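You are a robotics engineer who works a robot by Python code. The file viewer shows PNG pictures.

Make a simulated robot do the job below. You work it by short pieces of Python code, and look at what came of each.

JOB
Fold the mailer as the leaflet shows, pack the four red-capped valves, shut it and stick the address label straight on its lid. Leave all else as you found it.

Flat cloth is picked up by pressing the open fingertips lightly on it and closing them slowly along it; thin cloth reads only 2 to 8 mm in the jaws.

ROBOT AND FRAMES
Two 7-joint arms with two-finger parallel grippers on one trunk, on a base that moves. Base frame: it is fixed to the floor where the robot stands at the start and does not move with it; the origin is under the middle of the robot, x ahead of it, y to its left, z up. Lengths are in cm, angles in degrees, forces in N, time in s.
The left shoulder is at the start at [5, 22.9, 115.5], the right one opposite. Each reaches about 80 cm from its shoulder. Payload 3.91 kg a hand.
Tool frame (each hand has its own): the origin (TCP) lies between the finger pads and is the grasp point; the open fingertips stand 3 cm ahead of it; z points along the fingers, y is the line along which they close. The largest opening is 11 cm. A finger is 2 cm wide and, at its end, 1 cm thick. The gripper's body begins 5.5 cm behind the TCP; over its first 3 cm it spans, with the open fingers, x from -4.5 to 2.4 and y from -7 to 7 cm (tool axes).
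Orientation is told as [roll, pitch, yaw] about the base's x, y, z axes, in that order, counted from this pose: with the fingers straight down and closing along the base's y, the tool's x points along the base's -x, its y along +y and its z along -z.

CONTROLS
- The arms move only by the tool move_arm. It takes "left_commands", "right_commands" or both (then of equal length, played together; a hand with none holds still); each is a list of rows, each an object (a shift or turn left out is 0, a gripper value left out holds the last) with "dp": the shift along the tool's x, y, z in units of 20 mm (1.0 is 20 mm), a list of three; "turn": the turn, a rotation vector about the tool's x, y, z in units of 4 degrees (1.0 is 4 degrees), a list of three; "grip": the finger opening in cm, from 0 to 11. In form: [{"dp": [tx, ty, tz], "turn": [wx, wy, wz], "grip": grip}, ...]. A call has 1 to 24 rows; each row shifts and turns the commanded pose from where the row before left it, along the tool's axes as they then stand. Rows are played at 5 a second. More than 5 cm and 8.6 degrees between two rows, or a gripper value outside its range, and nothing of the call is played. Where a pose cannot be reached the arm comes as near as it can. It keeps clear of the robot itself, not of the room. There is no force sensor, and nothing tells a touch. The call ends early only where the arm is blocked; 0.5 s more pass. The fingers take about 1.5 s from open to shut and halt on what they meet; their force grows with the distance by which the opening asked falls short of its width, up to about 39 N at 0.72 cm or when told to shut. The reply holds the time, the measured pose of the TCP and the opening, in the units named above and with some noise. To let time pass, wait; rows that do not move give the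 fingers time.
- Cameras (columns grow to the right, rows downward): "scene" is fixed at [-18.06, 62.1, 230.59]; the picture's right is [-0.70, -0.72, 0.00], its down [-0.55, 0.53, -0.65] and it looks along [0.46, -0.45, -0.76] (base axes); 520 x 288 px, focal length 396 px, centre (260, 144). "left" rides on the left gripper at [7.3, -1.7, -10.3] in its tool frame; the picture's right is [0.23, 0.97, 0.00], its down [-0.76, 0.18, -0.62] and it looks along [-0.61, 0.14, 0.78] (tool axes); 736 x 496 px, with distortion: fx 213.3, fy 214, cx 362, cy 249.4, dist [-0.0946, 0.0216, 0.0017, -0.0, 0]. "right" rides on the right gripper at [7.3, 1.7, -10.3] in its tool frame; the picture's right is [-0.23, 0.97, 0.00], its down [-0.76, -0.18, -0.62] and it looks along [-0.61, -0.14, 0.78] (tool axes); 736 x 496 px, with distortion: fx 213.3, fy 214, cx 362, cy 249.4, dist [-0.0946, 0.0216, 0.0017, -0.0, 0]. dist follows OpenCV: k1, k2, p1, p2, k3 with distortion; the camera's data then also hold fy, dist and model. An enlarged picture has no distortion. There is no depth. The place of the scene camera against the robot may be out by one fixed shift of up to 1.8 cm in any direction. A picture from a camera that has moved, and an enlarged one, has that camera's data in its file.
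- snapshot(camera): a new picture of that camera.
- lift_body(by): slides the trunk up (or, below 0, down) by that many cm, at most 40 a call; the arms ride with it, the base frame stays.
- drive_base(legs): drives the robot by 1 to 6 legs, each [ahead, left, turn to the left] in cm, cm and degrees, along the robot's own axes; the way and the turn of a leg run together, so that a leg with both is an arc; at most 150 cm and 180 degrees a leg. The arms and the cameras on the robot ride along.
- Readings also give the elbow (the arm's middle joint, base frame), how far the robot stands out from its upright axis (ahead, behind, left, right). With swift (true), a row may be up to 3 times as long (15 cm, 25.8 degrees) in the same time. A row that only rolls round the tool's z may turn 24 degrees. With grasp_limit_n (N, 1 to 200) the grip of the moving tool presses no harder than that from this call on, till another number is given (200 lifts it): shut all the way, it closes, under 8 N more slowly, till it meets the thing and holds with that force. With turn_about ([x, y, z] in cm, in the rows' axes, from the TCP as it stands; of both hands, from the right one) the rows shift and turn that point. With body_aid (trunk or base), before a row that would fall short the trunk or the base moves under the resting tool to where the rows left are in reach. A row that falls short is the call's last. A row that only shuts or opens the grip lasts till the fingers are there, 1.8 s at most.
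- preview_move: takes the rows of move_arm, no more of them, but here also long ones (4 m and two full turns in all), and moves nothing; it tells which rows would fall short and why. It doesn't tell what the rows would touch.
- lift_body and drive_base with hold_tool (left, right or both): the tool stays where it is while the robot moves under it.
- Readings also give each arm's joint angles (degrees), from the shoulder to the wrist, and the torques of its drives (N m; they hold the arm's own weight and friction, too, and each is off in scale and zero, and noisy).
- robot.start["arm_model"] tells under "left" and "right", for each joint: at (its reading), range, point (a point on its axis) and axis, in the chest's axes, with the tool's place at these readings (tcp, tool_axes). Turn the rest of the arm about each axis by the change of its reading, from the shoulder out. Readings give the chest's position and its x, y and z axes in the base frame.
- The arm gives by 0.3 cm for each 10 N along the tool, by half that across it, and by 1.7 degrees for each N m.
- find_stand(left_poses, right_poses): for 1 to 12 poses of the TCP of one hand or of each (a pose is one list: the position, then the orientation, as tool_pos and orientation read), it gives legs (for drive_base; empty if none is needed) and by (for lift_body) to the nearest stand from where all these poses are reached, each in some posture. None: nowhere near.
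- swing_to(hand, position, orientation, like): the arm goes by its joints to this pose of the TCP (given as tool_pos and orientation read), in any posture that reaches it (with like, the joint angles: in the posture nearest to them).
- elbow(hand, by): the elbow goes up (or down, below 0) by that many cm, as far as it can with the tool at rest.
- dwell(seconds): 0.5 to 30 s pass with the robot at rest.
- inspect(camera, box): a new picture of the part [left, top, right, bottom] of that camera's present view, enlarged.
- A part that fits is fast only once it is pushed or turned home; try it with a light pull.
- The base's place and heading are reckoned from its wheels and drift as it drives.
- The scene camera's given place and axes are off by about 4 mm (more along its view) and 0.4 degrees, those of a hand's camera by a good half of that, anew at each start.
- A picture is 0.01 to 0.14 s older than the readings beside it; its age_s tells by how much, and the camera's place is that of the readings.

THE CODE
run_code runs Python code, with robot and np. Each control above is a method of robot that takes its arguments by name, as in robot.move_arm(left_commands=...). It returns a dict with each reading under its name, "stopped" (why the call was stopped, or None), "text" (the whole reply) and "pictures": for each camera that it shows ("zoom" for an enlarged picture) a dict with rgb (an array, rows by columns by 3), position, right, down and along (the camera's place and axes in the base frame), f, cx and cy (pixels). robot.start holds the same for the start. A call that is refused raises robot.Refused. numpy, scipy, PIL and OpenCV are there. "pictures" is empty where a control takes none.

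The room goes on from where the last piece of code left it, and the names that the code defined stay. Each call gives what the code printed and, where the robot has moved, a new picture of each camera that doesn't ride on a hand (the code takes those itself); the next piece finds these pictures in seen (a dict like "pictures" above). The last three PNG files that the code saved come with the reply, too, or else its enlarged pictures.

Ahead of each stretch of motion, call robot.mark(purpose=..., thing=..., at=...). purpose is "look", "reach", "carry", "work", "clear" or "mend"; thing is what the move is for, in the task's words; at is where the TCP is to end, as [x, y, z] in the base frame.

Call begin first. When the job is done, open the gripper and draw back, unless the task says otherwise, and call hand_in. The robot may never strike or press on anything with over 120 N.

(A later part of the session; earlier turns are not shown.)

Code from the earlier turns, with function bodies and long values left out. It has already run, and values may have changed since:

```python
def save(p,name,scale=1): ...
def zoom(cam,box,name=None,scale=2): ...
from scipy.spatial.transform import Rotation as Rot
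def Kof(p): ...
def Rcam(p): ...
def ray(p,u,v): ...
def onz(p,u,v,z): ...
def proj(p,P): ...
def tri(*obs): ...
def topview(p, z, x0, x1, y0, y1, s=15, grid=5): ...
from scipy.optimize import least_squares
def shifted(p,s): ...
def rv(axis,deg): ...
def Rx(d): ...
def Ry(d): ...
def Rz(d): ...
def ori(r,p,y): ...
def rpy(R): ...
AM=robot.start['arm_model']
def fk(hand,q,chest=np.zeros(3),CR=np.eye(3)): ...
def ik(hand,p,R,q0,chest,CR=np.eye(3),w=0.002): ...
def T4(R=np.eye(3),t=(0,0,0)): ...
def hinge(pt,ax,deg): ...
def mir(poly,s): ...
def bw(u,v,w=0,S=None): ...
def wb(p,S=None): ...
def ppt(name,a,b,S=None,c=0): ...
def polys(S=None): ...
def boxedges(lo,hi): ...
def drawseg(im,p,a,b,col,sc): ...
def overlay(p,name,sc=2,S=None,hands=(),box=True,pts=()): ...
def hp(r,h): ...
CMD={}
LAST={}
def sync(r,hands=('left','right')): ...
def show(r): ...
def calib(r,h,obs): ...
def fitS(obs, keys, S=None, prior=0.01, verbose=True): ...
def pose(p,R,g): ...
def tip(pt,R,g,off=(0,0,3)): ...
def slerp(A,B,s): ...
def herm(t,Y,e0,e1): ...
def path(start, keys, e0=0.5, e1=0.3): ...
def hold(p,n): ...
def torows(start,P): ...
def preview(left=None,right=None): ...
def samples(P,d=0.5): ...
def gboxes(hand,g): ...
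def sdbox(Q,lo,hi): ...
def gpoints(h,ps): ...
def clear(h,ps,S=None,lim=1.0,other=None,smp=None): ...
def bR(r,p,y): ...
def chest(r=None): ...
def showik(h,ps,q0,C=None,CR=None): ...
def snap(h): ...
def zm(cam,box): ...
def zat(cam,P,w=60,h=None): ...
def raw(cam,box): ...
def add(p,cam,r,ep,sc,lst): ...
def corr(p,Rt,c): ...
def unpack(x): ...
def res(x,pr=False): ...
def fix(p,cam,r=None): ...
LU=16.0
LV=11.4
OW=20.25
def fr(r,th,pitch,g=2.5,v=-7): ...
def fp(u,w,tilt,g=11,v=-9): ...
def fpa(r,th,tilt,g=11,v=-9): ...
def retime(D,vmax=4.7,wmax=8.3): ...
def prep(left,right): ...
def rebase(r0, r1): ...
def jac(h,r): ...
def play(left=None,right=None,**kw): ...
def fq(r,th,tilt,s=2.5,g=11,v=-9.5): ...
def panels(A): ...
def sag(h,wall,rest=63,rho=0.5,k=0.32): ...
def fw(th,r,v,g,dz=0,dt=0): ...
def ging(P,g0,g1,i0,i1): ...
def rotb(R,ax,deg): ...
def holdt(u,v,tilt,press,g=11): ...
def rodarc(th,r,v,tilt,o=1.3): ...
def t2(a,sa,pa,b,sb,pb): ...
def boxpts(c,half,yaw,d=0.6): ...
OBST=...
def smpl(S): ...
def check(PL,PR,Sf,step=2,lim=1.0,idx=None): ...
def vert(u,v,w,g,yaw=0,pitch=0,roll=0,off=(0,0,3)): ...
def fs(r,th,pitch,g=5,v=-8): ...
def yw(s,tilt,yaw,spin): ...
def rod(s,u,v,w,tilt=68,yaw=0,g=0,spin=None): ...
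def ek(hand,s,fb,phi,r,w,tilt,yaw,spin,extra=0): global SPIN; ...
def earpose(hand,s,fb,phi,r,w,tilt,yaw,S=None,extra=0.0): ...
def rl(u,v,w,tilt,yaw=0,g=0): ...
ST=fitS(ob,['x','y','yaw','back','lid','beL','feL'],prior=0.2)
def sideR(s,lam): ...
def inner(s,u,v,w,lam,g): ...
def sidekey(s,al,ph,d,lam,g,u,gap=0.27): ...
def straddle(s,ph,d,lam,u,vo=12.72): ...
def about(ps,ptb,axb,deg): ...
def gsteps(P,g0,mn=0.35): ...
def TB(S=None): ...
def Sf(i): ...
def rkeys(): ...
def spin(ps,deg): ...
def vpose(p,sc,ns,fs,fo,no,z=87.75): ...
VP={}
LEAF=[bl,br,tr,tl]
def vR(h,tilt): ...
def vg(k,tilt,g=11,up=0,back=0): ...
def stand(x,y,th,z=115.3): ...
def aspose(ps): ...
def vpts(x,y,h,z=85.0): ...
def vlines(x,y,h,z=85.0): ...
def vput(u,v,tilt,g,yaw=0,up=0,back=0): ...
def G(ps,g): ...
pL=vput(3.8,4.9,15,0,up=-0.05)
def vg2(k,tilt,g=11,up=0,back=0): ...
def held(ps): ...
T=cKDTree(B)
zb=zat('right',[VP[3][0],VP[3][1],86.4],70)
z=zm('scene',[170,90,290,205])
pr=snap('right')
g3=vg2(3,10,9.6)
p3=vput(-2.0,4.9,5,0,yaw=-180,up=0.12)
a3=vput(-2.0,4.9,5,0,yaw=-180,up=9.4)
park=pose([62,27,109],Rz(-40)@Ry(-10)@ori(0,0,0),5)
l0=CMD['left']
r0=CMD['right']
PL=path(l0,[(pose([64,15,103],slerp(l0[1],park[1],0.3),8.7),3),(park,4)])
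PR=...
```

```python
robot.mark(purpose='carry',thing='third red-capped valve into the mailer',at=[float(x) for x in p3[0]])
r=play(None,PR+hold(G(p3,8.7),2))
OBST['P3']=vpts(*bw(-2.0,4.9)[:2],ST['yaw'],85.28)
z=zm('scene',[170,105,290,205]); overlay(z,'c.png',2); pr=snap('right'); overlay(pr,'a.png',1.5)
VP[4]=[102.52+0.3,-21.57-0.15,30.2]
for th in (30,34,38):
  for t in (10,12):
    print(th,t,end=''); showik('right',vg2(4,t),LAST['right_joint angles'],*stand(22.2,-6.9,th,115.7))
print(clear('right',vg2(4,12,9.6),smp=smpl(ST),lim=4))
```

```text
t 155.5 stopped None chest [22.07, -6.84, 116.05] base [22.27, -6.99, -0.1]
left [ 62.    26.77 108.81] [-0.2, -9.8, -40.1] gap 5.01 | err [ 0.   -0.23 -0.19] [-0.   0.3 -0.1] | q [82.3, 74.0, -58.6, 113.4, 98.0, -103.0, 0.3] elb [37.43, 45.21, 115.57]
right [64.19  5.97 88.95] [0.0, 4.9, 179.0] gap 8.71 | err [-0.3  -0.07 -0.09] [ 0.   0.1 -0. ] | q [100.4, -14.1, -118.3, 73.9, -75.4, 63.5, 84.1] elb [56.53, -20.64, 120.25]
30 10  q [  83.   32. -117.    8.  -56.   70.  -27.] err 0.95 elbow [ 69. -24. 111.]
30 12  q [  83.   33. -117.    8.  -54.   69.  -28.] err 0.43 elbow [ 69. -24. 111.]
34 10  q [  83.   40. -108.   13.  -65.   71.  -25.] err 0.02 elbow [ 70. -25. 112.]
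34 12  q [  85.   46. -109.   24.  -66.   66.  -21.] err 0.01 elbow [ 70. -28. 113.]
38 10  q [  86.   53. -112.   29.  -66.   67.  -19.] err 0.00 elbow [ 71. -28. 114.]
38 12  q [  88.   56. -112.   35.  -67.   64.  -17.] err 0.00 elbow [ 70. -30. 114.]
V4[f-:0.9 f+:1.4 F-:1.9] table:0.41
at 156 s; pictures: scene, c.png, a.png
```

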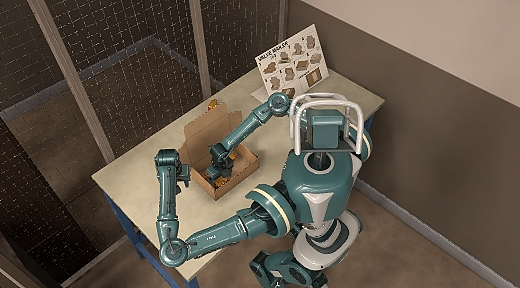

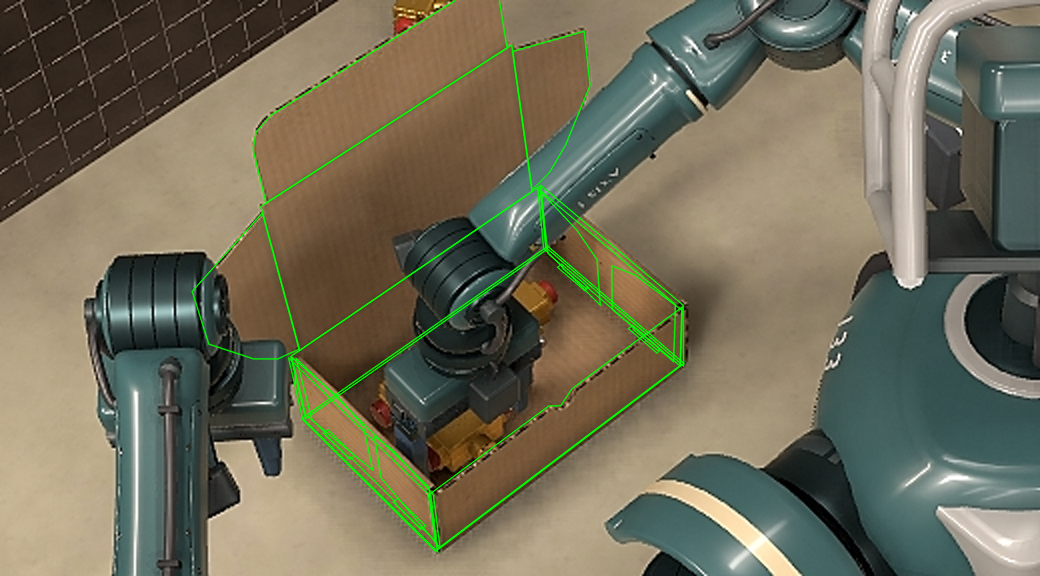

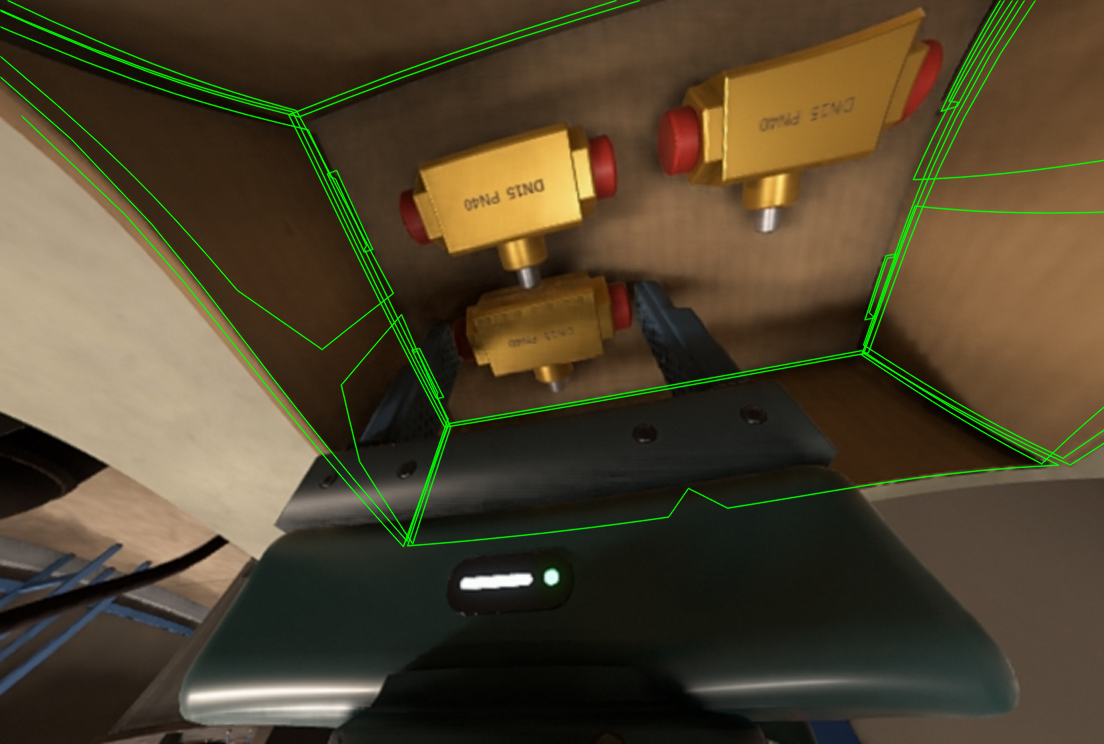

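```python
g4=vg2(4,12,9.6); h4=vg2(4,12,9.6,back=7)
w3=pose([84,-27,97],h4[1],9.6)
PR=path(CMD['right'],[(G(a3,8.7),3),(pose([63.5,-16,99],slerp(p3[1],h4[1],0.3),9.6),5),(pose([73.5,-27.5,98],slerp(p3[1],h4[1],0.7),9.6),4),(w3,3)])
check(None,PR,ST,step=1,lim=2.0)
robot.mark(purpose='reach',thing='fourth red-capped valve',at=[float(x) for x in g4[0]])
r=play(None,PR)
```

```text
0 L  | R lid[cam:1.8] feL[F-:1.0 f-:1.3] beL[f-:2.0] sideL[F-:1.6] inL[F-:1.2 f-:1.7] P3[f+:1.6 f-:1.6]
1 L  | R feL[f-:1.6] inL[f-:1.7]
t 159.3 stopped None chest [22.07, -6.84, 116.01] base [22.27, -6.99, -0.1]
left [ 62.02  26.78 108.81] [-0.2, -9.8, -40.1] gap 5.01 | err [ 0.02 -0.22 -0.19] [-0.   0.3 -0.1] | q [82.3, 74.0, -58.5, 113.3, 98.0, -103.0, 0.3] elb [37.33, 45.5, 115.79]
right [ 83.79 -27.32  97.09] [-0.3, 12.1, -150.2] gap 9.63 | err [-0.21 -0.32  0.09] [ 0.3  0.1 -0.3] | q [102.8, 29.3, -115.0, 66.2, -72.2, 65.9, 2.7] elb [54.31, -43.35, 121.41]
at 159 s; pictures: scene
```

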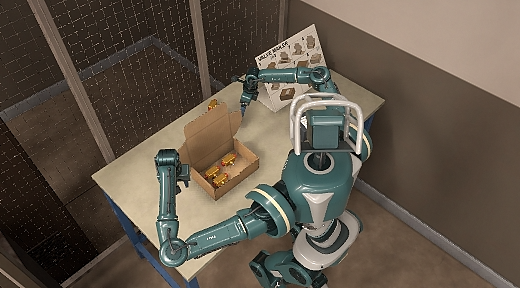

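```python
r=robot.drive_base(legs=[[0,0,37]],hold_tool='right'); show(r); print(r['text'][:200]); sync(r)
pr=snap('right'); overlay(pr,'a.png',1.5,pts=vlines(*VP[4]))
z=zm('scene',[150,60,400,288]); overlay(z,'c.png',2,hands=[hp(LAST,'right'),hp(LAST,'left')])
```

```text
t 165.1 stopped None chest [22.07, -6.89, 115.96] base [22.12, -6.87, 38.3]
left [ 32.38  44.4  108.87] [0.0, -9.8, -1.7] gap 5.01 | err [-29.62  17.4   -0.13] [ 0.1  0.2 38.3] | q [82.4, 73.9, -58.5, 113.3, 98.1, -103.1, 0.3] elb [1.44, 43.59, 115.8]
right [ 84.25 -25.61  97.05] [-0.1, 12.1, -148.5] gap 9.63 | err [0.25 1.39 0.05] [ 0.1 -0.   1.3] | q [122.2, 98.3, -118.7, 103.0, -96.1, 82.2, 12.7] elb [57.87, -47.12, 113.34]
t: 165.1
left_tool_pos: [32.38, 44.4, 108.87]
left_orientation: [0.0, -9.8, -1.7]
left_finger_gap: 5.01
left_joint angles: [82.4, 73.9, -58.5, 113.3, 98.1, -103.1, 0.3]
left_joint torques: [8.39, 0.56
at 165 s; pictures: scene, a.png, c.png
```

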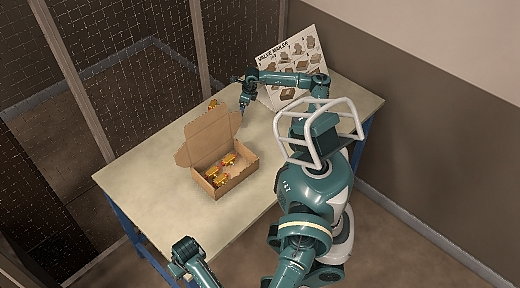

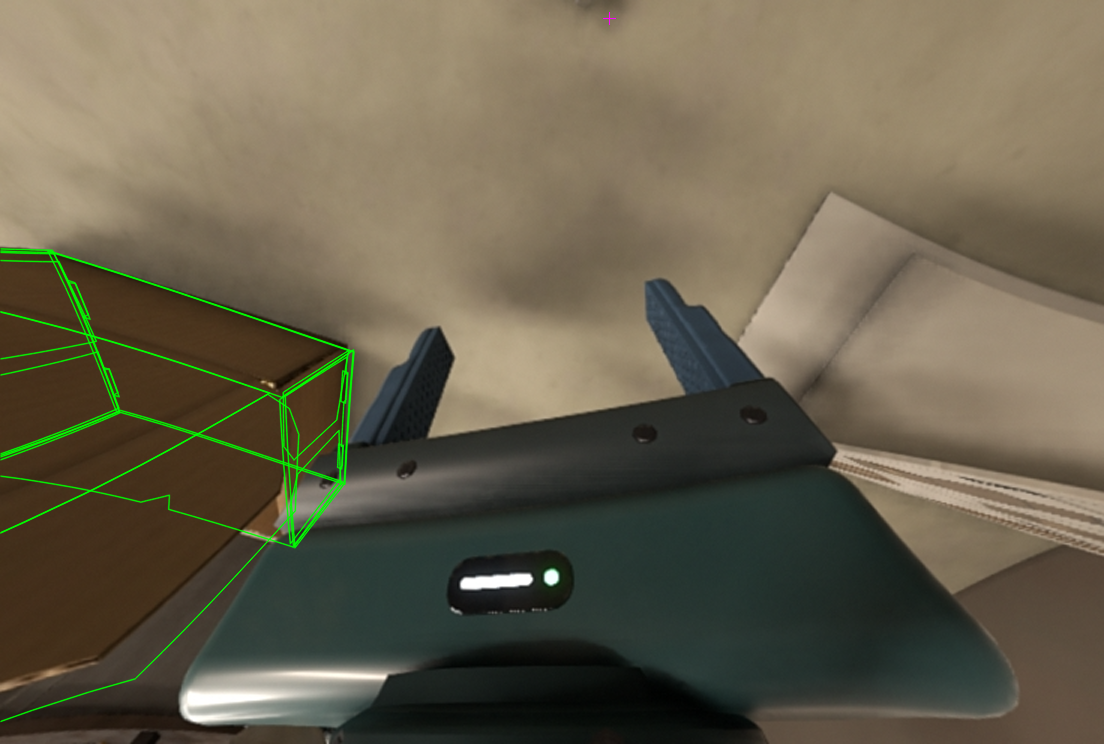

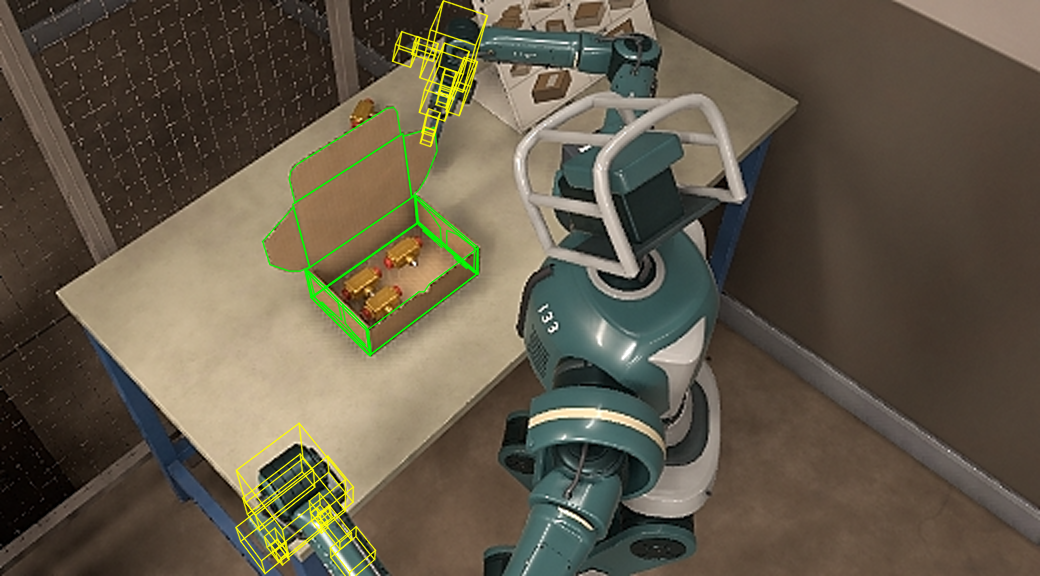

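```python
h4=vg2(4,12,9.6,back=6)
PR=path(CMD['right'],[(h4,6)]); preview(None,PR)
r=play(None,PR)
zb=zat('right',[VP[4][0],VP[4][1],86.4],70); overlay(zb,'b.png',1.5,box=False,pts=vlines(*VP[4]))
pr=snap('right'); overlay(pr,'a.png',1.5)
```

```text
preview(6): every row is in reach
t 166.6 stopped None chest [22.08, -6.88, 115.96] base [22.12, -6.87, 38.3]
left [ 32.39  44.42 108.86] [0.0, -9.8, -1.7] gap 5.01 | err [ 0.01  0.02 -0.01] [0. 0. 0.] | q [82.4, 73.9, -58.5, 113.3, 98.0, -103.1, 0.3] elb [1.44, 43.59, 115.8]
right [101.47 -22.48  94.56] [-0.3, 12.1, -149.8] gap 9.63 | err [0.12 0.1  0.14] [0.3 0.1 0.1] | q [100.1, 61.5, -118.8, 44.9, -69.5, 67.8, -11.9] elb [69.36, -32.43, 117.62]
at 167 s; pictures: scene, b.png, a.png
```

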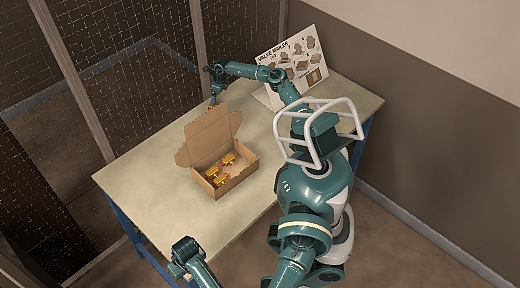

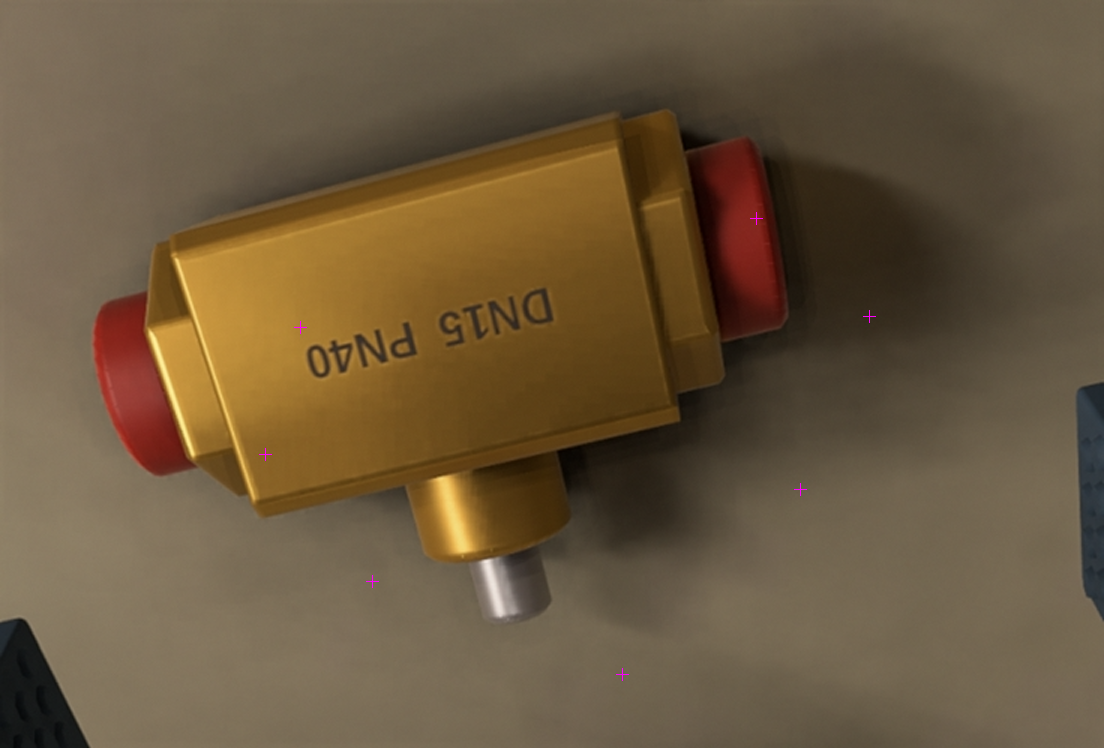

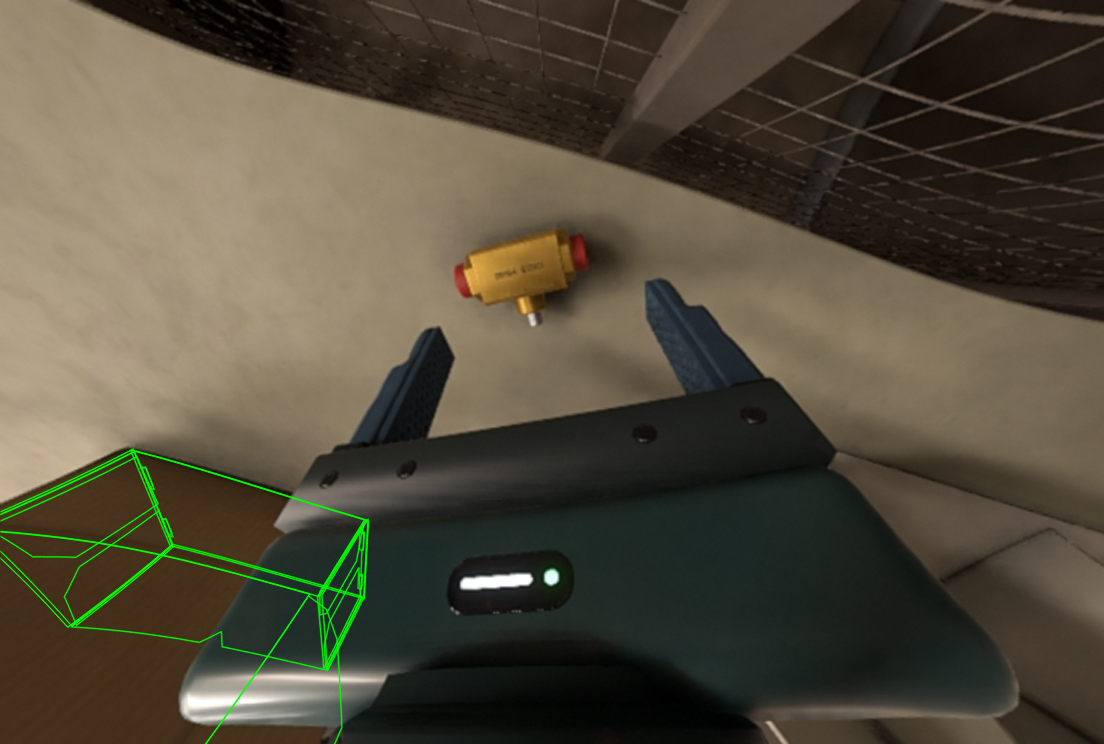

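```python
old=list(VP[4]); VP[4]=vpose(zb,1.5,(255,503),(678,408),(620,140),(175,252))
for uv in ((600,155),(900,240),(300,80)): print(onz(pr,uv[0]/1.5,uv[1]/1.5,85).round(1))
g4=vg2(4,12,9.6); print(gpoints('right',g4)[:,0].max(), gpoints('right',CMD['right'])[:,0].max())
showik('right',g4,LAST['right_joint angles'])
print(preview(None,[g4])['text'][:50])
```

```text
[103.2  -20.18  87.75] len 4.88 wid 2.77 heading 30.3 stem dir -148.9
[110.3 -22.6  85. ]
[112.3 -42.1  85. ]
[109.3  -5.3  85. ]
111.34882840128496 109.88982843266871
  q [  87.   53. -115.   31.  -63.   63.  -18.] err 0.00 elbow [ 71. -28. 114.]
preview(2): every row is in reach
every row is in reach
at 167 s; pictures: scene
```

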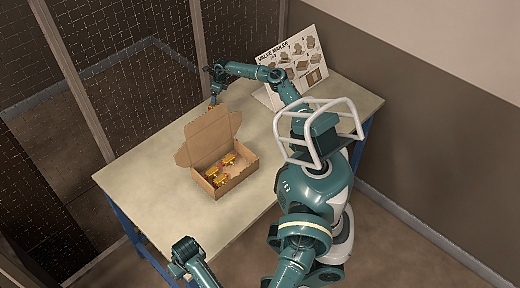

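```python
zs=zm('scene',[160,40,260,120]); save(zs,'a.png',2)
for uv in ((603,152),(690,0),(650,160),(850,0)):
    o,w=ray(pr,uv[0]/1.5,uv[1]/1.5); print(uv,o.round(1),w.round(3),[ (o+w*(x-o[0])/w[0]).round(1) for x in (115,120,130)])
```

```text
(603, 152) [106.3 -21.5 106. ] [ 0.193 -0.057 -0.979] [array([115. , -24. ,  62.2]), array([120. , -25.5,  36.8]), array([130. , -28.5, -13.8])]
(690, 0) [106.3 -21.5 106. ] [ 0.481 -0.121 -0.869] [array([115. , -23.7,  90.3]), array([120. , -24.9,  81.3]), array([130. , -27.4,  63.2])]
(650, 160) [106.3 -21.5 106. ] [ 0.211 -0.178 -0.961] [array([115. , -28.8,  66.5]), array([120. , -33. ,  43.7]), array([130. , -41.5,  -1.9])]
(850, 0) [106.3 -21.5 106. ] [ 0.503 -0.377 -0.778] [array([115. , -28. ,  92.6]), array([120. , -31.7,  84.9]), array([130. , -39.2,  69.4])]
at 167 s; pictures: a.png
```

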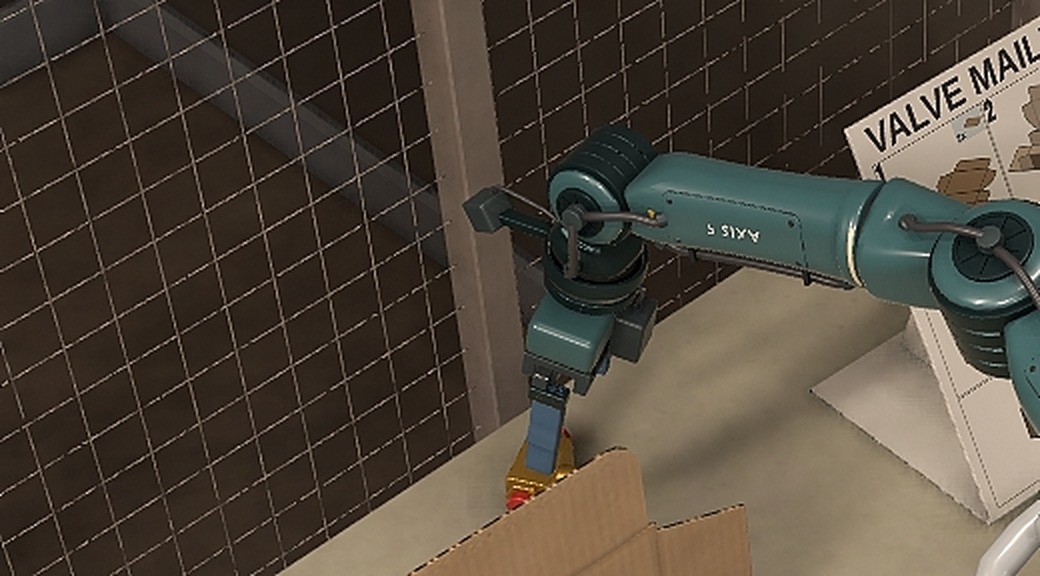

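```python
o1,w1=ray(zs,473/2,430/2); o2,w2=ray(pr,690/1.5,0)
s=np.linalg.solve(np.c_[w1[:2],-w2[:2]],(o2-o1)[:2]); print((o1+w1*s[0]).round(1))
```

```text
[112.6 -23.1  82.6]
at 167 s; pictures: none, as the robot has not moved
```

```python
g4=vg2(4,17,9.6,up=0.05); print(gpoints('right',g4)[:,0].max(), clear('right',g4,lim=1))
r0=CMD['right']
PR=path(r0,[(vg2(4,16,9.6,back=3),3),(g4,3)])+[g4]
robot.mark(purpose='reach',thing='fourth red-capped valve',at=[float(x) for x in g4[0]])
play(None,PR); r=play(None,[G(g4,0)])
del OBST['V4']
STo=dict(ST); ST.update(x=66.6+0.2,y=1.1+0.8,yaw=0.)
p4=vput(-2.0,-4.9,9,0,yaw=-180,up=0.3); a4=vput(-2.0,-4.9,9,0,yaw=-180,up=9.6)
PR=path(G(g4,0),[(pose([97,-23,95],g4[1],0),3),(pose([75,-26.5,98.5],slerp(g4[1],p4[1],0.3),0),6),(pose([64,-16.5,99.7],slerp(g4[1],p4[1],0.75),0),4),(a4,4)])
check(None,PR,ST,step=1,lim=2.5)
preview(None,PR+[p4])
q=LAST['right_joint angles']
for p in PR[::2]+[p4]: q=showik('right',p,q)
```

```text
110.32163260514955 table:0.39
t 168.3 stopped None chest [22.07, -6.9, 115.96] base [22.12, -6.87, 38.3]
left [ 32.37  44.39 108.87] [0.0, -9.8, -1.7] gap 5.01 | err [-0.01 -0.01  0.  ] [0. 0. 0.] | q [82.4, 73.9, -58.5, 113.3, 98.1, -103.1, 0.3] elb [1.44, 43.59, 115.8]
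right [102.53 -20.55  88.62] [-0.1, 17.2, -149.8] gap 9.63 | err [-0.12 -0.05  0.07] [ 0.2 -0.1 -0.1] | q [90.0, 58.8, -116.1, 42.3, -65.9, 56.0, -13.1] elb [70.03, -31.03, 115.11]
t 169.5 stopped None chest [22.07, -6.89, 115.96] base [22.12, -6.87, 38.3]
left [ 32.38  44.41 108.86] [0.0, -9.8, -1.7] gap 5.01 | err [ 0.    0.01 -0.01] [0. 0. 0.] | q [82.4, 73.9, -58.5, 113.3, 98.1, -103.2, 0.3] elb [1.44, 43.59, 115.8]
right [102.54 -20.55  88.63] [-0.1, 17.2, -149.8] gap 7.82 | err [-0.11 -0.05  0.08] [ 0.2 -0.1 -0.1] | q [90.0, 58.8, -116.2, 42.4, -66.0, 56.0, -13.0] elb [70.03, -31.03, 115.11]
0 L  | R table:2.32
preview(19): right hand would fall short: row 12, 13 (row 12: joint 4 at its end (1 is at the shoulder); short by 2.3 cm and 2.0 degrees; another posture of the arm reaches the last pose; with body_aid the robot looks for a place from which the rows are in reach)
  q [  95.   64. -118.   51.  -71.   57.   -9.] err 0.00 elbow [ 69. -33. 116.]
  q [ 106.   76. -116.   70.  -83.   64.    1.] err 0.00 elbow [ 66. -39. 118.]
  q [ 110.   89. -112.   90.  -93.   71.   11.] err 0.00 elbow [ 61. -45. 116.]
  q [ 111.  103. -107.  110.  -98.   80.   21.] err 0.00 elbow [ 56. -49. 114.]
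  q [ 110.  113. -103.  126. -100.   87.   31.] err 0.00 elbow [ 51. -51. 112.]
  q [ 111.  113. -101.  142.  -99.   93.   52.] err 0.00 elbow [ 51. -51. 112.]
  q [ 97.  94. -90. 142. -93.  93.  79.] err 2.35 elbow [ 59. -46. 116.]
  q [ 95.  75. -91. 140. -96.  93. 100.] err 0.00 elbow [ 66. -39. 117.]
  q [ 94.  61. -91. 132. -96.  93. 109.] err 0.00 elbow [ 70. -32. 117.]
  q [  83.   60. -100.  130. -112.   83.  111.] err 0.00 elbow [ 70. -31. 113.]
at 170 s; pictures: scene
```

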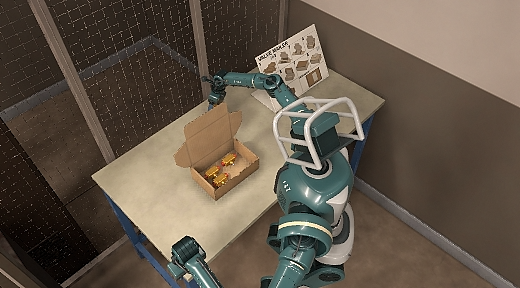

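```python
Rm=lambda h,t:Rz(h)@Ry(-t)@ori(0,0,-180)
PR=path(G(g4,0),[(pose([97,-23,95],g4[1],0),3),(pose([75.5,-26.5,102],Rm(25,10),0),6),(pose([64.8,-16.5,103.5],Rm(10,8),0),4),(a4,4)])
check(None,PR,ST,step=1,lim=2.5)
r_=preview(None,PR+[p4])
if 'every row' in r_['text']:
    robot.mark(purpose='carry',thing='fourth red-capped valve into the mailer',at=[float(x) for x in p4[0]])
    r=play(None,PR)
    pr=snap('right'); overlay(pr,'a.png',1.5); save(pr,'b.png',1.5)
```

```text
0 L  | R table:2.19
preview(19): every row is in reach
t 173.4 stopped None chest [22.07, -6.87, 115.82] base [22.12, -6.87, 38.3]
left [ 32.42  44.39 108.9 ] [0.0, -9.8, -1.7] gap 5.01 | err [ 0.04 -0.01  0.03] [0. 0. 0.] | q [82.6, 73.8, -58.4, 113.2, 98.1, -103.3, 0.4] elb [1.75, 43.59, 115.79]
right [64.46 -3.12 98.62] [0.2, 9.0, -179.7] gap 7.82 | err [ 0.   -0.12  0.12] [-0.2 -0.   0.3] | q [112.6, 59.4, -111.6, 132.1, -91.4, 84.1, 109.2] elb [69.13, -31.85, 121.87]
at 173 s; pictures: scene, a.png, b.png
```

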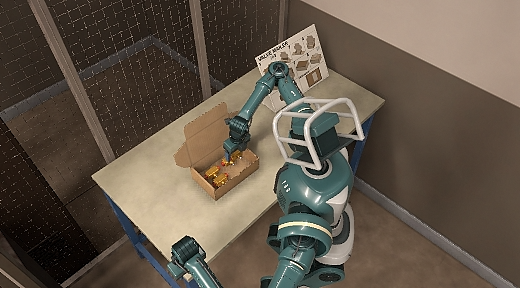

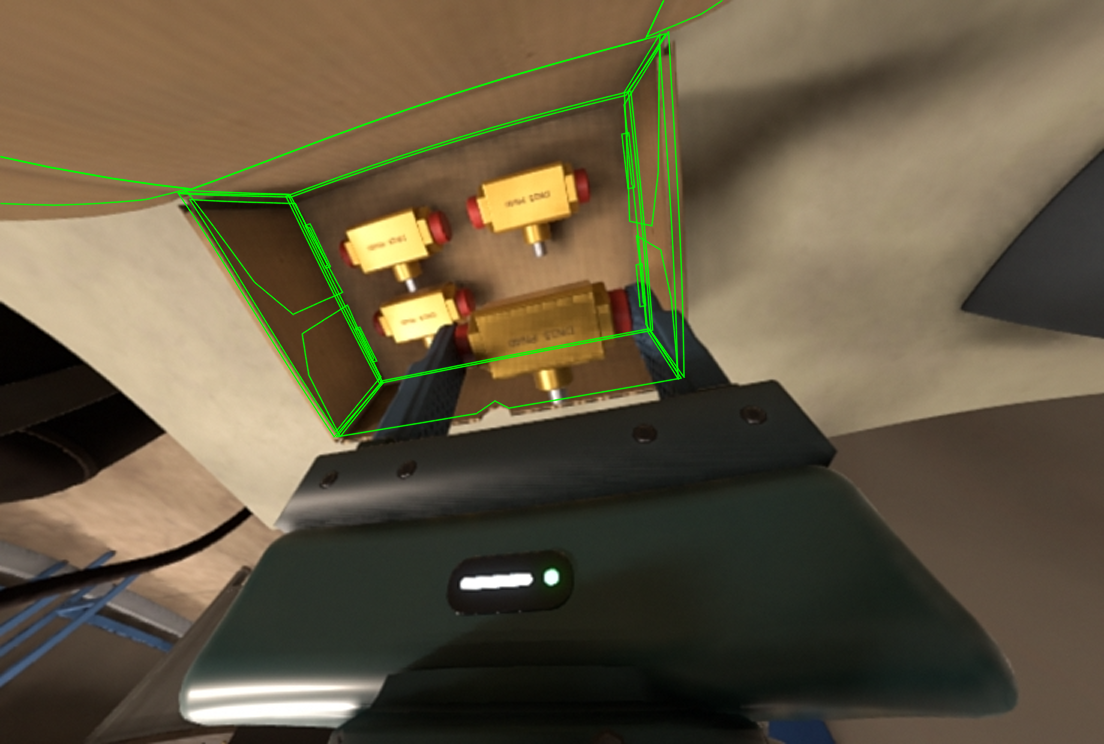

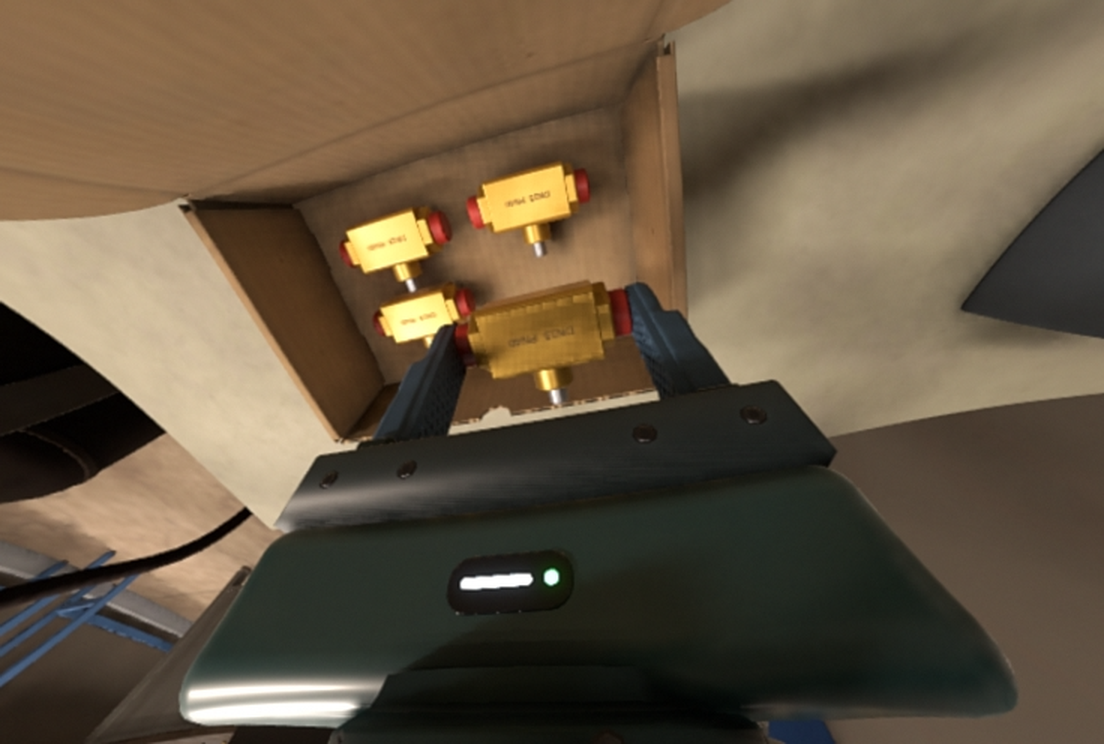

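```python
ST=fitS([(pr,1.5,'sideL',8.23,OW,183,206),(pr,1.5,'sideR',8.23,-OW,671,42),(pr,1.5,'sideL',-8.23,OW,337,441)],['x','y','yaw'])
print(wb(onz(pr,541/1.5,255/1.5,86.7)), wb(onz(pr,411/1.5,291/1.5,86.7)))
p4=vput(-2.05,-4.9,9,0,yaw=-180,up=0.2); print(clear('right',G(p4,8.7),lim=2))
```

```text
{'x': 66.38, 'y': 1.87, 'yaw': 0.34} res [ 2. -3. -2.  0.  2.  1.]
[ 0.13121123 -4.87441323  1.42      ] [-0.11271713  5.24008109  1.42      ]
base[f-:0.7 f+:0.7] front[ctl:1.1] feR[F+:1.1 f+:1.6 body:1.7] beR[f+:1.9] sideR[F+:1.6 body:1.7] inR[F+:1.2 body:1.5 f+:1.7] table:0.98
at 173 s; pictures: none, as the robot has not moved
```

```python
tq_with=np.array(LAST['right_joint torques']); print(tq_with)
r=play(None,path(CMD['right'],[(p4,4)])+hold(G(p4,8.7),2))
print(LAST['right_joint torques'])
def flap(s,gam,dl,h=11.3,t=4.9,beta=30,g=0,top=True,back=0,S=None):
    n='dustL' if s>0 else 'dustR'; Q=dict(S or ST); Q['lid']=gam; Q[n]=dl
    o=ppt(n,LU+h,s*(LV+t),Q); eh=ppt(n,LU+h+1,s*(LV+t),Q)-o; et=ppt(n,LU+h,s*(LV+t+1),Q)-o
    b=np.radians(beta); z=-np.cos(b)*eh-np.sin(b)*et; x=(np.sin(b)*eh-np.cos(b)*et)*(1 if top else -1)
    return tip(o-z*back,np.c_[x,np.cross(z,x),z],g)
fA=lambda gam,dl,**k:flap(1,gam,dl,**{**dict(beta=10,top=False),**k})
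fB=lambda gam,dl,**k:flap(-1,gam,dl,**{**dict(beta=30,top=True),**k})
C=stand(14,1.8,0,126.8)
qa=[82.4,73.9,-58.5,113.3,98,-103,0]; qb=[100,30,-115,70,-72,66,0]
for gam,dl,bk in ((-2,0,4),(-2,0,0),(-2,45,0),(-2,96,0),(24,96,0),(49,96,0),(49,96,4)):
    S=dict(ST,lid=gam,dustL=dl,dustR=dl); a_=fA(gam,dl,back=bk); b_=fB(gam,dl,back=bk)
    print(gam,dl,a_[0].round(1),rpy(a_[1]).round(0),clear('left',a_,S=S,lim=2,other=b_)); qa=showik('left',a_,qa,*C)
    print(gam,dl,b_[0].round(1),rpy(b_[1]).round(0),clear('right',b_,S=S,lim=2)); qb=showik('right',b_,qb,*C)
z=zm('scene',[170,105,290,205]); save(z,'c.png',2)
```

```text
[ 8.69 -1.96  6.58 -0.73 -0.34  0.02 -0.14]
t 174.8 stopped None chest [21.99, -6.86, 115.58] base [22.12, -6.87, 38.3]
left [ 32.39  44.4  108.85] [0.0, -9.8, -1.7] gap 5.01 | err [ 0.01  0.   -0.02] [0. 0. 0.] | q [82.8, 73.7, -58.3, 113.0, 98.3, -103.7, 0.4] elb [1.96, 43.41, 115.19]
right [63.96 -3.03 89.16] [-0.1, 9.2, -179.7] gap 8.7 | err [-0.05  0.01  0.06] [ 0.1 -0.2 -0. ] | q [100.8, 56.5, -119.2, 131.2, -108.0, 74.6, 115.4] elb [70.17, -30.01, 118.08]
[8.34, -0.15, 5.0, 0.51, -0.06, 0.07, -0.13]
-2 0 [ 75.4  19.4 111.2] [ -3. -10. -89.] dustL[f+:1.9 f-:1.9]
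  q [ 86.  20. -72.  47.  87. -98. -62.] err 0.00 elbow [ 49.  34. 125.]
-2 0 [ 75.6 -17.9 110.3] [ -3.  30. -91.] dustR[f+:1.9 f-:1.9]
  q [ 92.  28. -95.  45. -56.  83. -75.] err 0.00 elbow [ 47. -34. 128.]
-2 0 [ 75.2  18.7 107.2] [ -3. -10. -89.] dustL[f+:-0.0 f-:-0.0 F+:1.4]
  q [ 82.  20. -73.  49.  86. -94. -62.] err 0.00 elbow [ 49.  34. 123.]
-2 0 [ 75.4 -15.9 106.9] [ -3.  30. -91.] dustR[f-:-0.0 f+:0.0 F+:1.4]
  q [ 89.  27. -96.  47. -57.  78. -74.] err 0.00 elbow [ 47. -34. 126.]
-2 45 [ 71.4  17.  107.4] [ -2.  -8. -44.] dustL[f-:-0.0 f+:-0.0 F+:1.4]
  q [ 79.  28. -71.  73.  79. -92.  -2.] err 0.00 elbow [ 47.  38. 122.]
-2 45 [ 70.9 -13.9 107.1] [  -2.   28. -136.] dustR[f-:-0.0 f+:-0.0 F+:1.4]
  q [  94.   43. -100.   89.  -85.   54.    1.] err 0.00 elbow [ 43. -41. 128.]
-2 96 [ 70.   12.6 107.5] [ 0. -7.  6.] tuck[ctl:1.4] dustL[f+:-0.0 f-:-0.0 F+:1.4]
  q [ 78.  22. -71.  77.  69. -98.  57.] err 0.00 elbow [ 48.  34. 121.]
-2 96 [ 69.1  -8.7 107.2] [  0.  27. 175.] dustR[f+:-0.0 f-:0.0 F+:1.4]
  q [  95.   29. -102.   96. -113.   74.   79.] err 0.00 elbow [ 47. -34. 129.]
24 96 [ 64.1  12.6 104. ] [ -3. -33.   7.] tuck[ctl:1.4] dustL[f-:-0.0 f+:-0.0 F+:1.4]
  q [ 67.  34. -76. 112.  40. -89.  79.] err 0.00 elbow [ 44.  40. 117.]
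24 96 [ 63.5  -8.7 103.3] [ -4.  53. 172.] dustR[f+:-0.0 f-:-0.0 F+:1.4]
  q [  88.   32. -112.  119. -157.   81.  110.] err 0.00 elbow [ 46. -36. 125.]
49 96 [60.4 12.5 98.5] [ -8. -58.  11.] tuck[ctl:1.4] dustL[f-:-0.0 f+:-0.0 F+:1.4]
  q [ 54.  37. -90. 121.  -4. -85.  96.] err 0.00 elbow [ 40.  42. 112.]
49 96 [60.2 -8.8 97.6] [-20.  77. 156.] dustR[f-:-0.0 f+:-0.0 F+:1.4]
  q [  95.    1. -145.  114. -162.  101.  154.] err 4.14 elbow [ 50. -20. 128.]
49 96 [ 57.   12.4 100.7] [ -8. -58.  11.] dustL[f+:1.9 f-:1.9]
  q [ 54.  38. -90. 129.  -4. -92.  96.] err 0.00 elbow [ 40.  42. 112.]
49 96 [56.2 -8.6 98.4] [-20.  77. 156.] dustR[f+:1.9 f-:1.9]
  q [  94.   -1. -145.  121. -162.  109.  157.] err 3.50 elbow [ 50. -20. 127.]
at 175 s; pictures: scene, c.png
```

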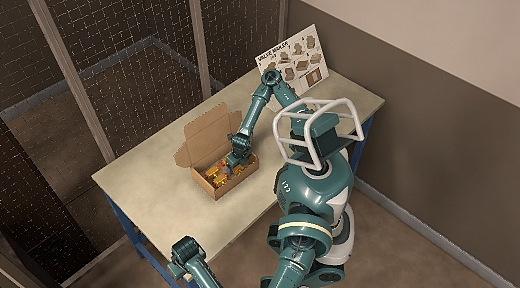

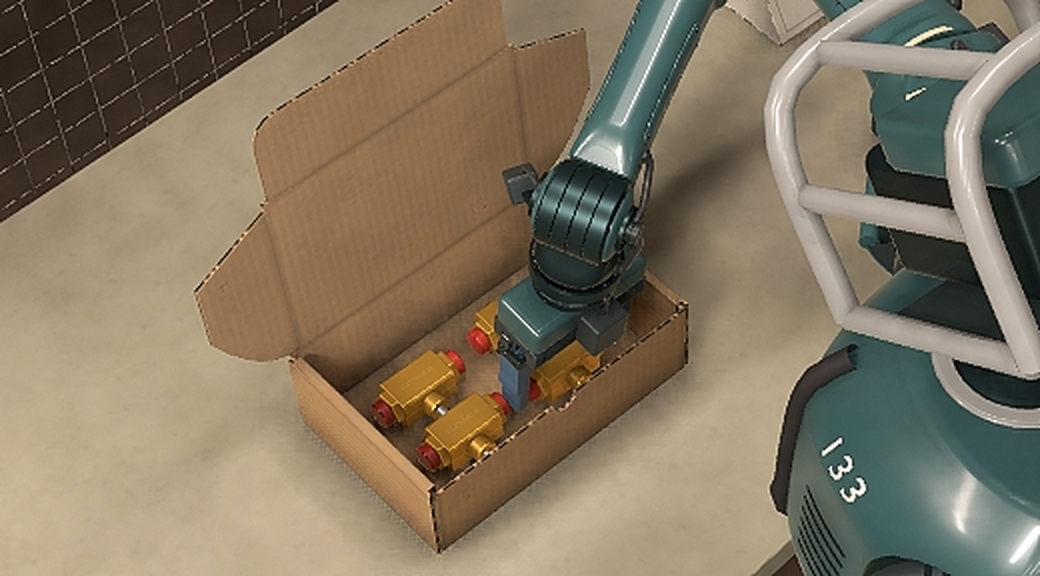

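```python
def ikm(hand,ps,q0,C,wl=0.25):
    rg=np.array(AM[hand]['range']); q0=np.clip(q0,rg[:,0]+2.1,rg[:,1]-2.1)
    def f(q):
        a,T_,_,_=fk(hand,q,*C); m=np.minimum(q-rg[:,0],rg[:,1]-q)
        return np.r_[a-ps[0],Rot.from_matrix(T_@ps[1].T).as_rotvec()*30,(q-q0)*0.002,wl*np.maximum(0,25-m)/25]
    s=least_squares(f,q0,bounds=(rg[:,0]+2,rg[:,1]-2),max_nfev=60); q=s.x
    return q,np.linalg.norm(s.fun[:6]),np.minimum(q-rg[:,0],rg[:,1]-q).min()
seqs=[(-2,0,4),(-2,0,0),(-2,30,0),(-2,60,0),(-2,96,0),(12,96,0),(24,96,0),(36,96,0),(48,96,0),(48,96,5)]
for bx,by,cz in ((14,1.8,126.8),(14,1.8,120),(14,6,122),(15,8,116),(14,-3,122)):
  for q0 in ([100,30,-115,70,-72,66,0],[75,35,-70,60,-80,80,-70]):
    C=stand(bx,by,0,cz); q=np.array(q0,float); out=[]
    for gam,dl,bk in seqs:
        q,e,m=ikm('right',fB(gam,dl,back=bk),q,C); out.append((round(e,1),int(m)))
    print(bx,by,cz,[(float(a),b) for a,b in out],q.round(0),fk('right',q,*C)[2][3].round(0))
```

```text
14 1.8 126.8 [(0.0, 32), (0.0, 36), (0.0, 44), (0.0, 41), (0.0, 40), (0.0, 29), (0.0, 11), (0.3, 2), (3.8, 2), (3.0, 2)] [  95.   -0. -145.  123. -162.  110.  157.] [ 50. -20. 128.]
14 1.8 126.8 [(0.0, 24), (0.0, 28), (0.0, 44), (0.0, 43), (0.0, 25), (0.0, 22), (0.0, 10), (0.3, 2), (3.8, 2), (3.0, 2)] [  95.   -0. -145.  123. -162.  110.  157.] [ 50. -20. 128.]
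14 1.8 120 [(0.0, 25), (0.0, 30), (0.0, 46), (0.0, 41), (0.0, 38), (0.0, 30), (0.0, 20), (0.0, 3), (1.5, 2), (0.5, 2)] [ 106.    3. -145.  133. -162.  108.  158.] [ 49. -21. 127.]
14 1.8 120 [(0.0, 21), (0.0, 26), (0.0, 43), (0.0, 45), (0.0, 30), (0.0, 30), (0.0, 19), (0.0, 3), (1.5, 2), (0.5, 2)] [ 106.    3. -145.  133. -162.  108.  158.] [ 49. -21. 127.]
14 6 122 [(0.0, 24), (0.0, 29), (0.0, 45), (0.0, 41), (0.0, 38), (0.0, 27), (0.0, 14), (0.8, 2), (4.5, 2), (3.6, 2)] [ 104.    7. -145.  134. -162.  109.  156.] [ 49. -20. 128.]
14 6 122 [(0.0, 21), (0.0, 26), (0.0, 44), (0.0, 47), (0.0, 32), (0.0, 27), (0.0, 13), (0.8, 2), (4.5, 2), (3.6, 2)] [ 104.    7. -145.  134. -162.  109.  156.] [ 49. -20. 128.]
15 8 116 [(0.0, 20), (0.0, 26), (0.0, 34), (0.0, 26), (0.0, 24), (0.0, 24), (0.0, 13), (0.0, 2), (3.6, 2), (2.9, 2)] [ 114.   13. -145.  142. -162.  107.  154.] [ 49. -21. 127.]
15 8 116 [(0.0, 17), (0.0, 24), (0.0, 44), (0.0, 42), (0.0, 38), (0.0, 24), (0.0, 13), (0.0, 2), (3.6, 2), (2.9, 2)] [ 114.   13. -145.  142. -162.  107.  154.] [ 49. -21. 127.]
14 -3 122 [(0.0, 30), (0.0, 35), (0.0, 45), (0.0, 40), (0.0, 36), (0.0, 33), (0.0, 23), (0.0, 9), (0.0, 2), (0.0, 4)] [ 100.   -4. -141.  125. -159.  109.  156.] [ 50. -23. 126.]
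14 -3 122 [(0.0, 23), (0.0, 28), (0.0, 42), (0.0, 40), (0.0, 24), (0.0, 25), (0.0, 19), (0.0, 8), (0.0, 2), (0.0, 4)] [ 100.   -4. -141.  125. -159.  109.  156.] [ 50. -23. 126.]
at 175 s; pictures: none, as the robot has not moved
```

```python
fL=lambda gam,dl,**k:flap(1,gam,dl,**{**dict(beta=38,top=False),**k})
fR=lambda gam,dl,**k:flap(-1,gam,dl,**{**dict(beta=7,top=True),**k})
for gam,dl,bk in seqs:
    S=dict(ST,lid=gam,dustL=dl,dustR=dl); a_=fL(gam,dl,back=bk); b_=fR(gam,dl,back=bk)
    print(gam,dl,'L',clear('left',a_,S=S,lim=2,other=b_),'| R',clear('right',b_,S=S,lim=2))
for tk in (40,50,60,70,80,85,90): print(tk,clear('left',fL(48,96),S=dict(ST,lid=48,dustL=96,dustR=96,tuck=tk),lim=2))
for bx,by,cz in ((15.5,0,126),(15.5,-2,126),(15.5,0,122),(15,2,124)):
  for h,f,q0 in (('right',fR,[100,30,-115,70,-72,66,0]),('left',fL,[82.4,73.9,-58.5,113.3,98,-103,0])):
    C=stand(bx,by,0,cz); q=np.array(q0,float); out=[]
    for gam,dl,bk in seqs:
        q,e,m=ikm(h,f(gam,dl,back=bk),q,C); out.append((round(e,1),int(m)))
    print(bx,by,cz,h,[(float(a),b) for a,b in out],q.round(0),fk(h,q,*C)[2][3].round(0))
```

```text
-2 0 L dustL[f+:1.8 f-:1.8] | R dustR[f+:1.8 f-:1.8]
-2 0 L dustL[f+:-0.0 f-:-0.0 F+:1.3] | R tuck[cam:1.7] dustR[f-:-0.0 f+:-0.0 F+:1.3]
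-2 30 L dustL[f+:-0.0 f-:-0.0 F+:1.3] | R tuck[cam:2.0] dustR[f-:-0.0 f+:-0.0 F+:1.3]
-2 60 L dustL[f-:-0.0 f+:0.0 F+:1.3] | R dustR[f+:-0.0 f-:-0.0 F+:1.3]
-2 96 L dustL[f+:-0.0 f-:-0.0 F+:1.3] | R dustR[f+:-0.0 f-:-0.0 F+:1.3]
12 96 L dustL[f-:-0.0 f+:-0.0 F+:1.3] | R dustR[f+:-0.0 f-:-0.0 F+:1.3]
24 96 L dustL[f+:-0.0 f-:-0.0 F+:1.3] | R dustR[f-:-0.0 f+:-0.0 F+:1.3]
36 96 L dustL[f-:-0.0 f+:0.0 F+:1.3] | R dustR[f-:-0.0 f+:-0.0 F+:1.3]
48 96 L dustL[f-:-0.0 f+:-0.0 F+:1.3] | R dustR[f+:-0.0 f-:0.0 F+:1.3]
48 96 L  | R 
40 tuck[ctl:1.5] dustL[f-:-0.0 f+:-0.0 F+:1.3]
50 tuck[ctl:0.8] dustL[f-:-0.0 f+:-0.0 F+:1.3]
60 tuck[ctl:1.1 body:1.3] dustL[f-:-0.0 f+:-0.0 F+:1.3]
70 tuck[F-:1.4 body:1.6 ctl:1.7] dustL[f-:-0.0 f+:-0.0 F+:1.3]
80 tuck[F-:0.5 F+:1.0 f-:2.0] dustL[f-:-0.0 f+:-0.0 F+:1.3]
85 tuck[F-:0.1 F+:0.6 f-:1.5] dustL[f-:-0.0 f+:-0.0 F+:1.3]
90 tuck[F-:-0.2 F+:0.3 f-:1.0] dustL[f-:-0.0 f+:-0.0 F+:1.3]
15.5 0 126 right [(0.0, 29), (0.0, 33), (0.0, 35), (0.0, 31), (0.0, 27), (0.0, 24), (0.0, 24), (0.0, 23), (0.0, 4), (0.0, 8)] [ 100.   20. -130.  132. -156.   88.  136.] [ 50. -32. 130.]
15.5 0 126 left [(0.0, 23), (0.0, 28), (0.0, 47), (0.0, 37), (0.0, 23), (0.0, 23), (0.0, 19), (0.0, 20), (0.0, 24), (0.0, 21)] [ 32.  38. -92. 122. -53. -92. 100.] [ 34.  40. 104.]
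15.5 -2 126 right [(0.0, 29), (0.0, 33), (0.0, 35), (0.0, 31), (0.0, 27), (0.0, 24), (0.0, 24), (0.0, 24), (0.0, 7), (0.0, 11)] [ 101.   15. -130.  130. -153.   88.  138.] [ 51. -31. 131.]
15.5 -2 126 left [(0.0, 22), (0.0, 27), (0.0, 48), (0.0, 37), (0.0, 24), (0.0, 22), (0.0, 17), (0.0, 19), (0.0, 27), (0.0, 20)] [ 34.  42. -93. 124. -53. -91. 103.] [ 34.  40. 106.]
15.5 0 122 right [(0.0, 24), (0.0, 29), (0.0, 36), (0.0, 32), (0.0, 28), (0.0, 24), (0.0, 24), (0.0, 21), (0.0, 9), (0.0, 8)] [ 106.   22. -126.  136. -149.   87.  134.] [ 49. -33. 129.]
15.5 0 122 left [(0.0, 22), (0.0, 26), (0.0, 47), (0.0, 37), (0.0, 23), (0.0, 22), (0.0, 15), (0.0, 15), (0.0, 21), (0.0, 15)] [ 32.  39. -87. 129. -51. -92.  93.] [ 34.  41. 100.]
15 2 124 right [(0.0, 26), (0.0, 30), (0.0, 36), (0.0, 32), (0.0, 27), (0.0, 24), (0.0, 24), (0.0, 21), (0.0, 4), (0.0, 7)] [ 102.   27. -128.  135. -156.   87.  131.] [ 48. -33. 129.]
15 2 124 left [(0.0, 23), (0.0, 27), (0.0, 46), (0.0, 38), (0.0, 23), (0.0, 24), (0.0, 19), (0.0, 20), (0.0, 23), (0.0, 20)] [ 31.  34. -88. 123. -52. -92.  94.] [ 34.  41. 101.]
at 175 s; pictures: none, as the robot has not moved
```

```python
robot.mark(purpose='clear',thing='the packed valves',at=[50.7,-24.9,99.2])
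r=robot.lift_body(by=10); show(r); sync(r)
z=zm('scene',[170,105,290,205]); save(z,'a.png',2)
```

```text
t 177.4 stopped the arm was blocked (the scanner: something stands in the trunk's way); the commanded pose is now the measured one chest [21.89, -6.95, 123.15] base [22.12, -6.87, 38.3]
left [ 32.41  44.4  115.99] [0.0, -9.7, -1.7] gap 5.01 | err [0.03 0.   7.12] [ 0.   0.1 -0. ] | q [82.3, 74.1, -58.6, 113.4, 98.0, -103.0, 0.3] elb [1.47, 43.37, 122.57]
right [63.94 -3.08 96.41] [-0.1, 9.2, -179.7] gap 8.7 | err [-0.07 -0.04  7.31] [ 0.1 -0.2 -0. ] | q [100.0, 56.4, -119.4, 130.9, -108.7, 74.3, 115.4] elb [69.82, -29.65, 125.64]
at 177 s; pictures: scene, a.png
```

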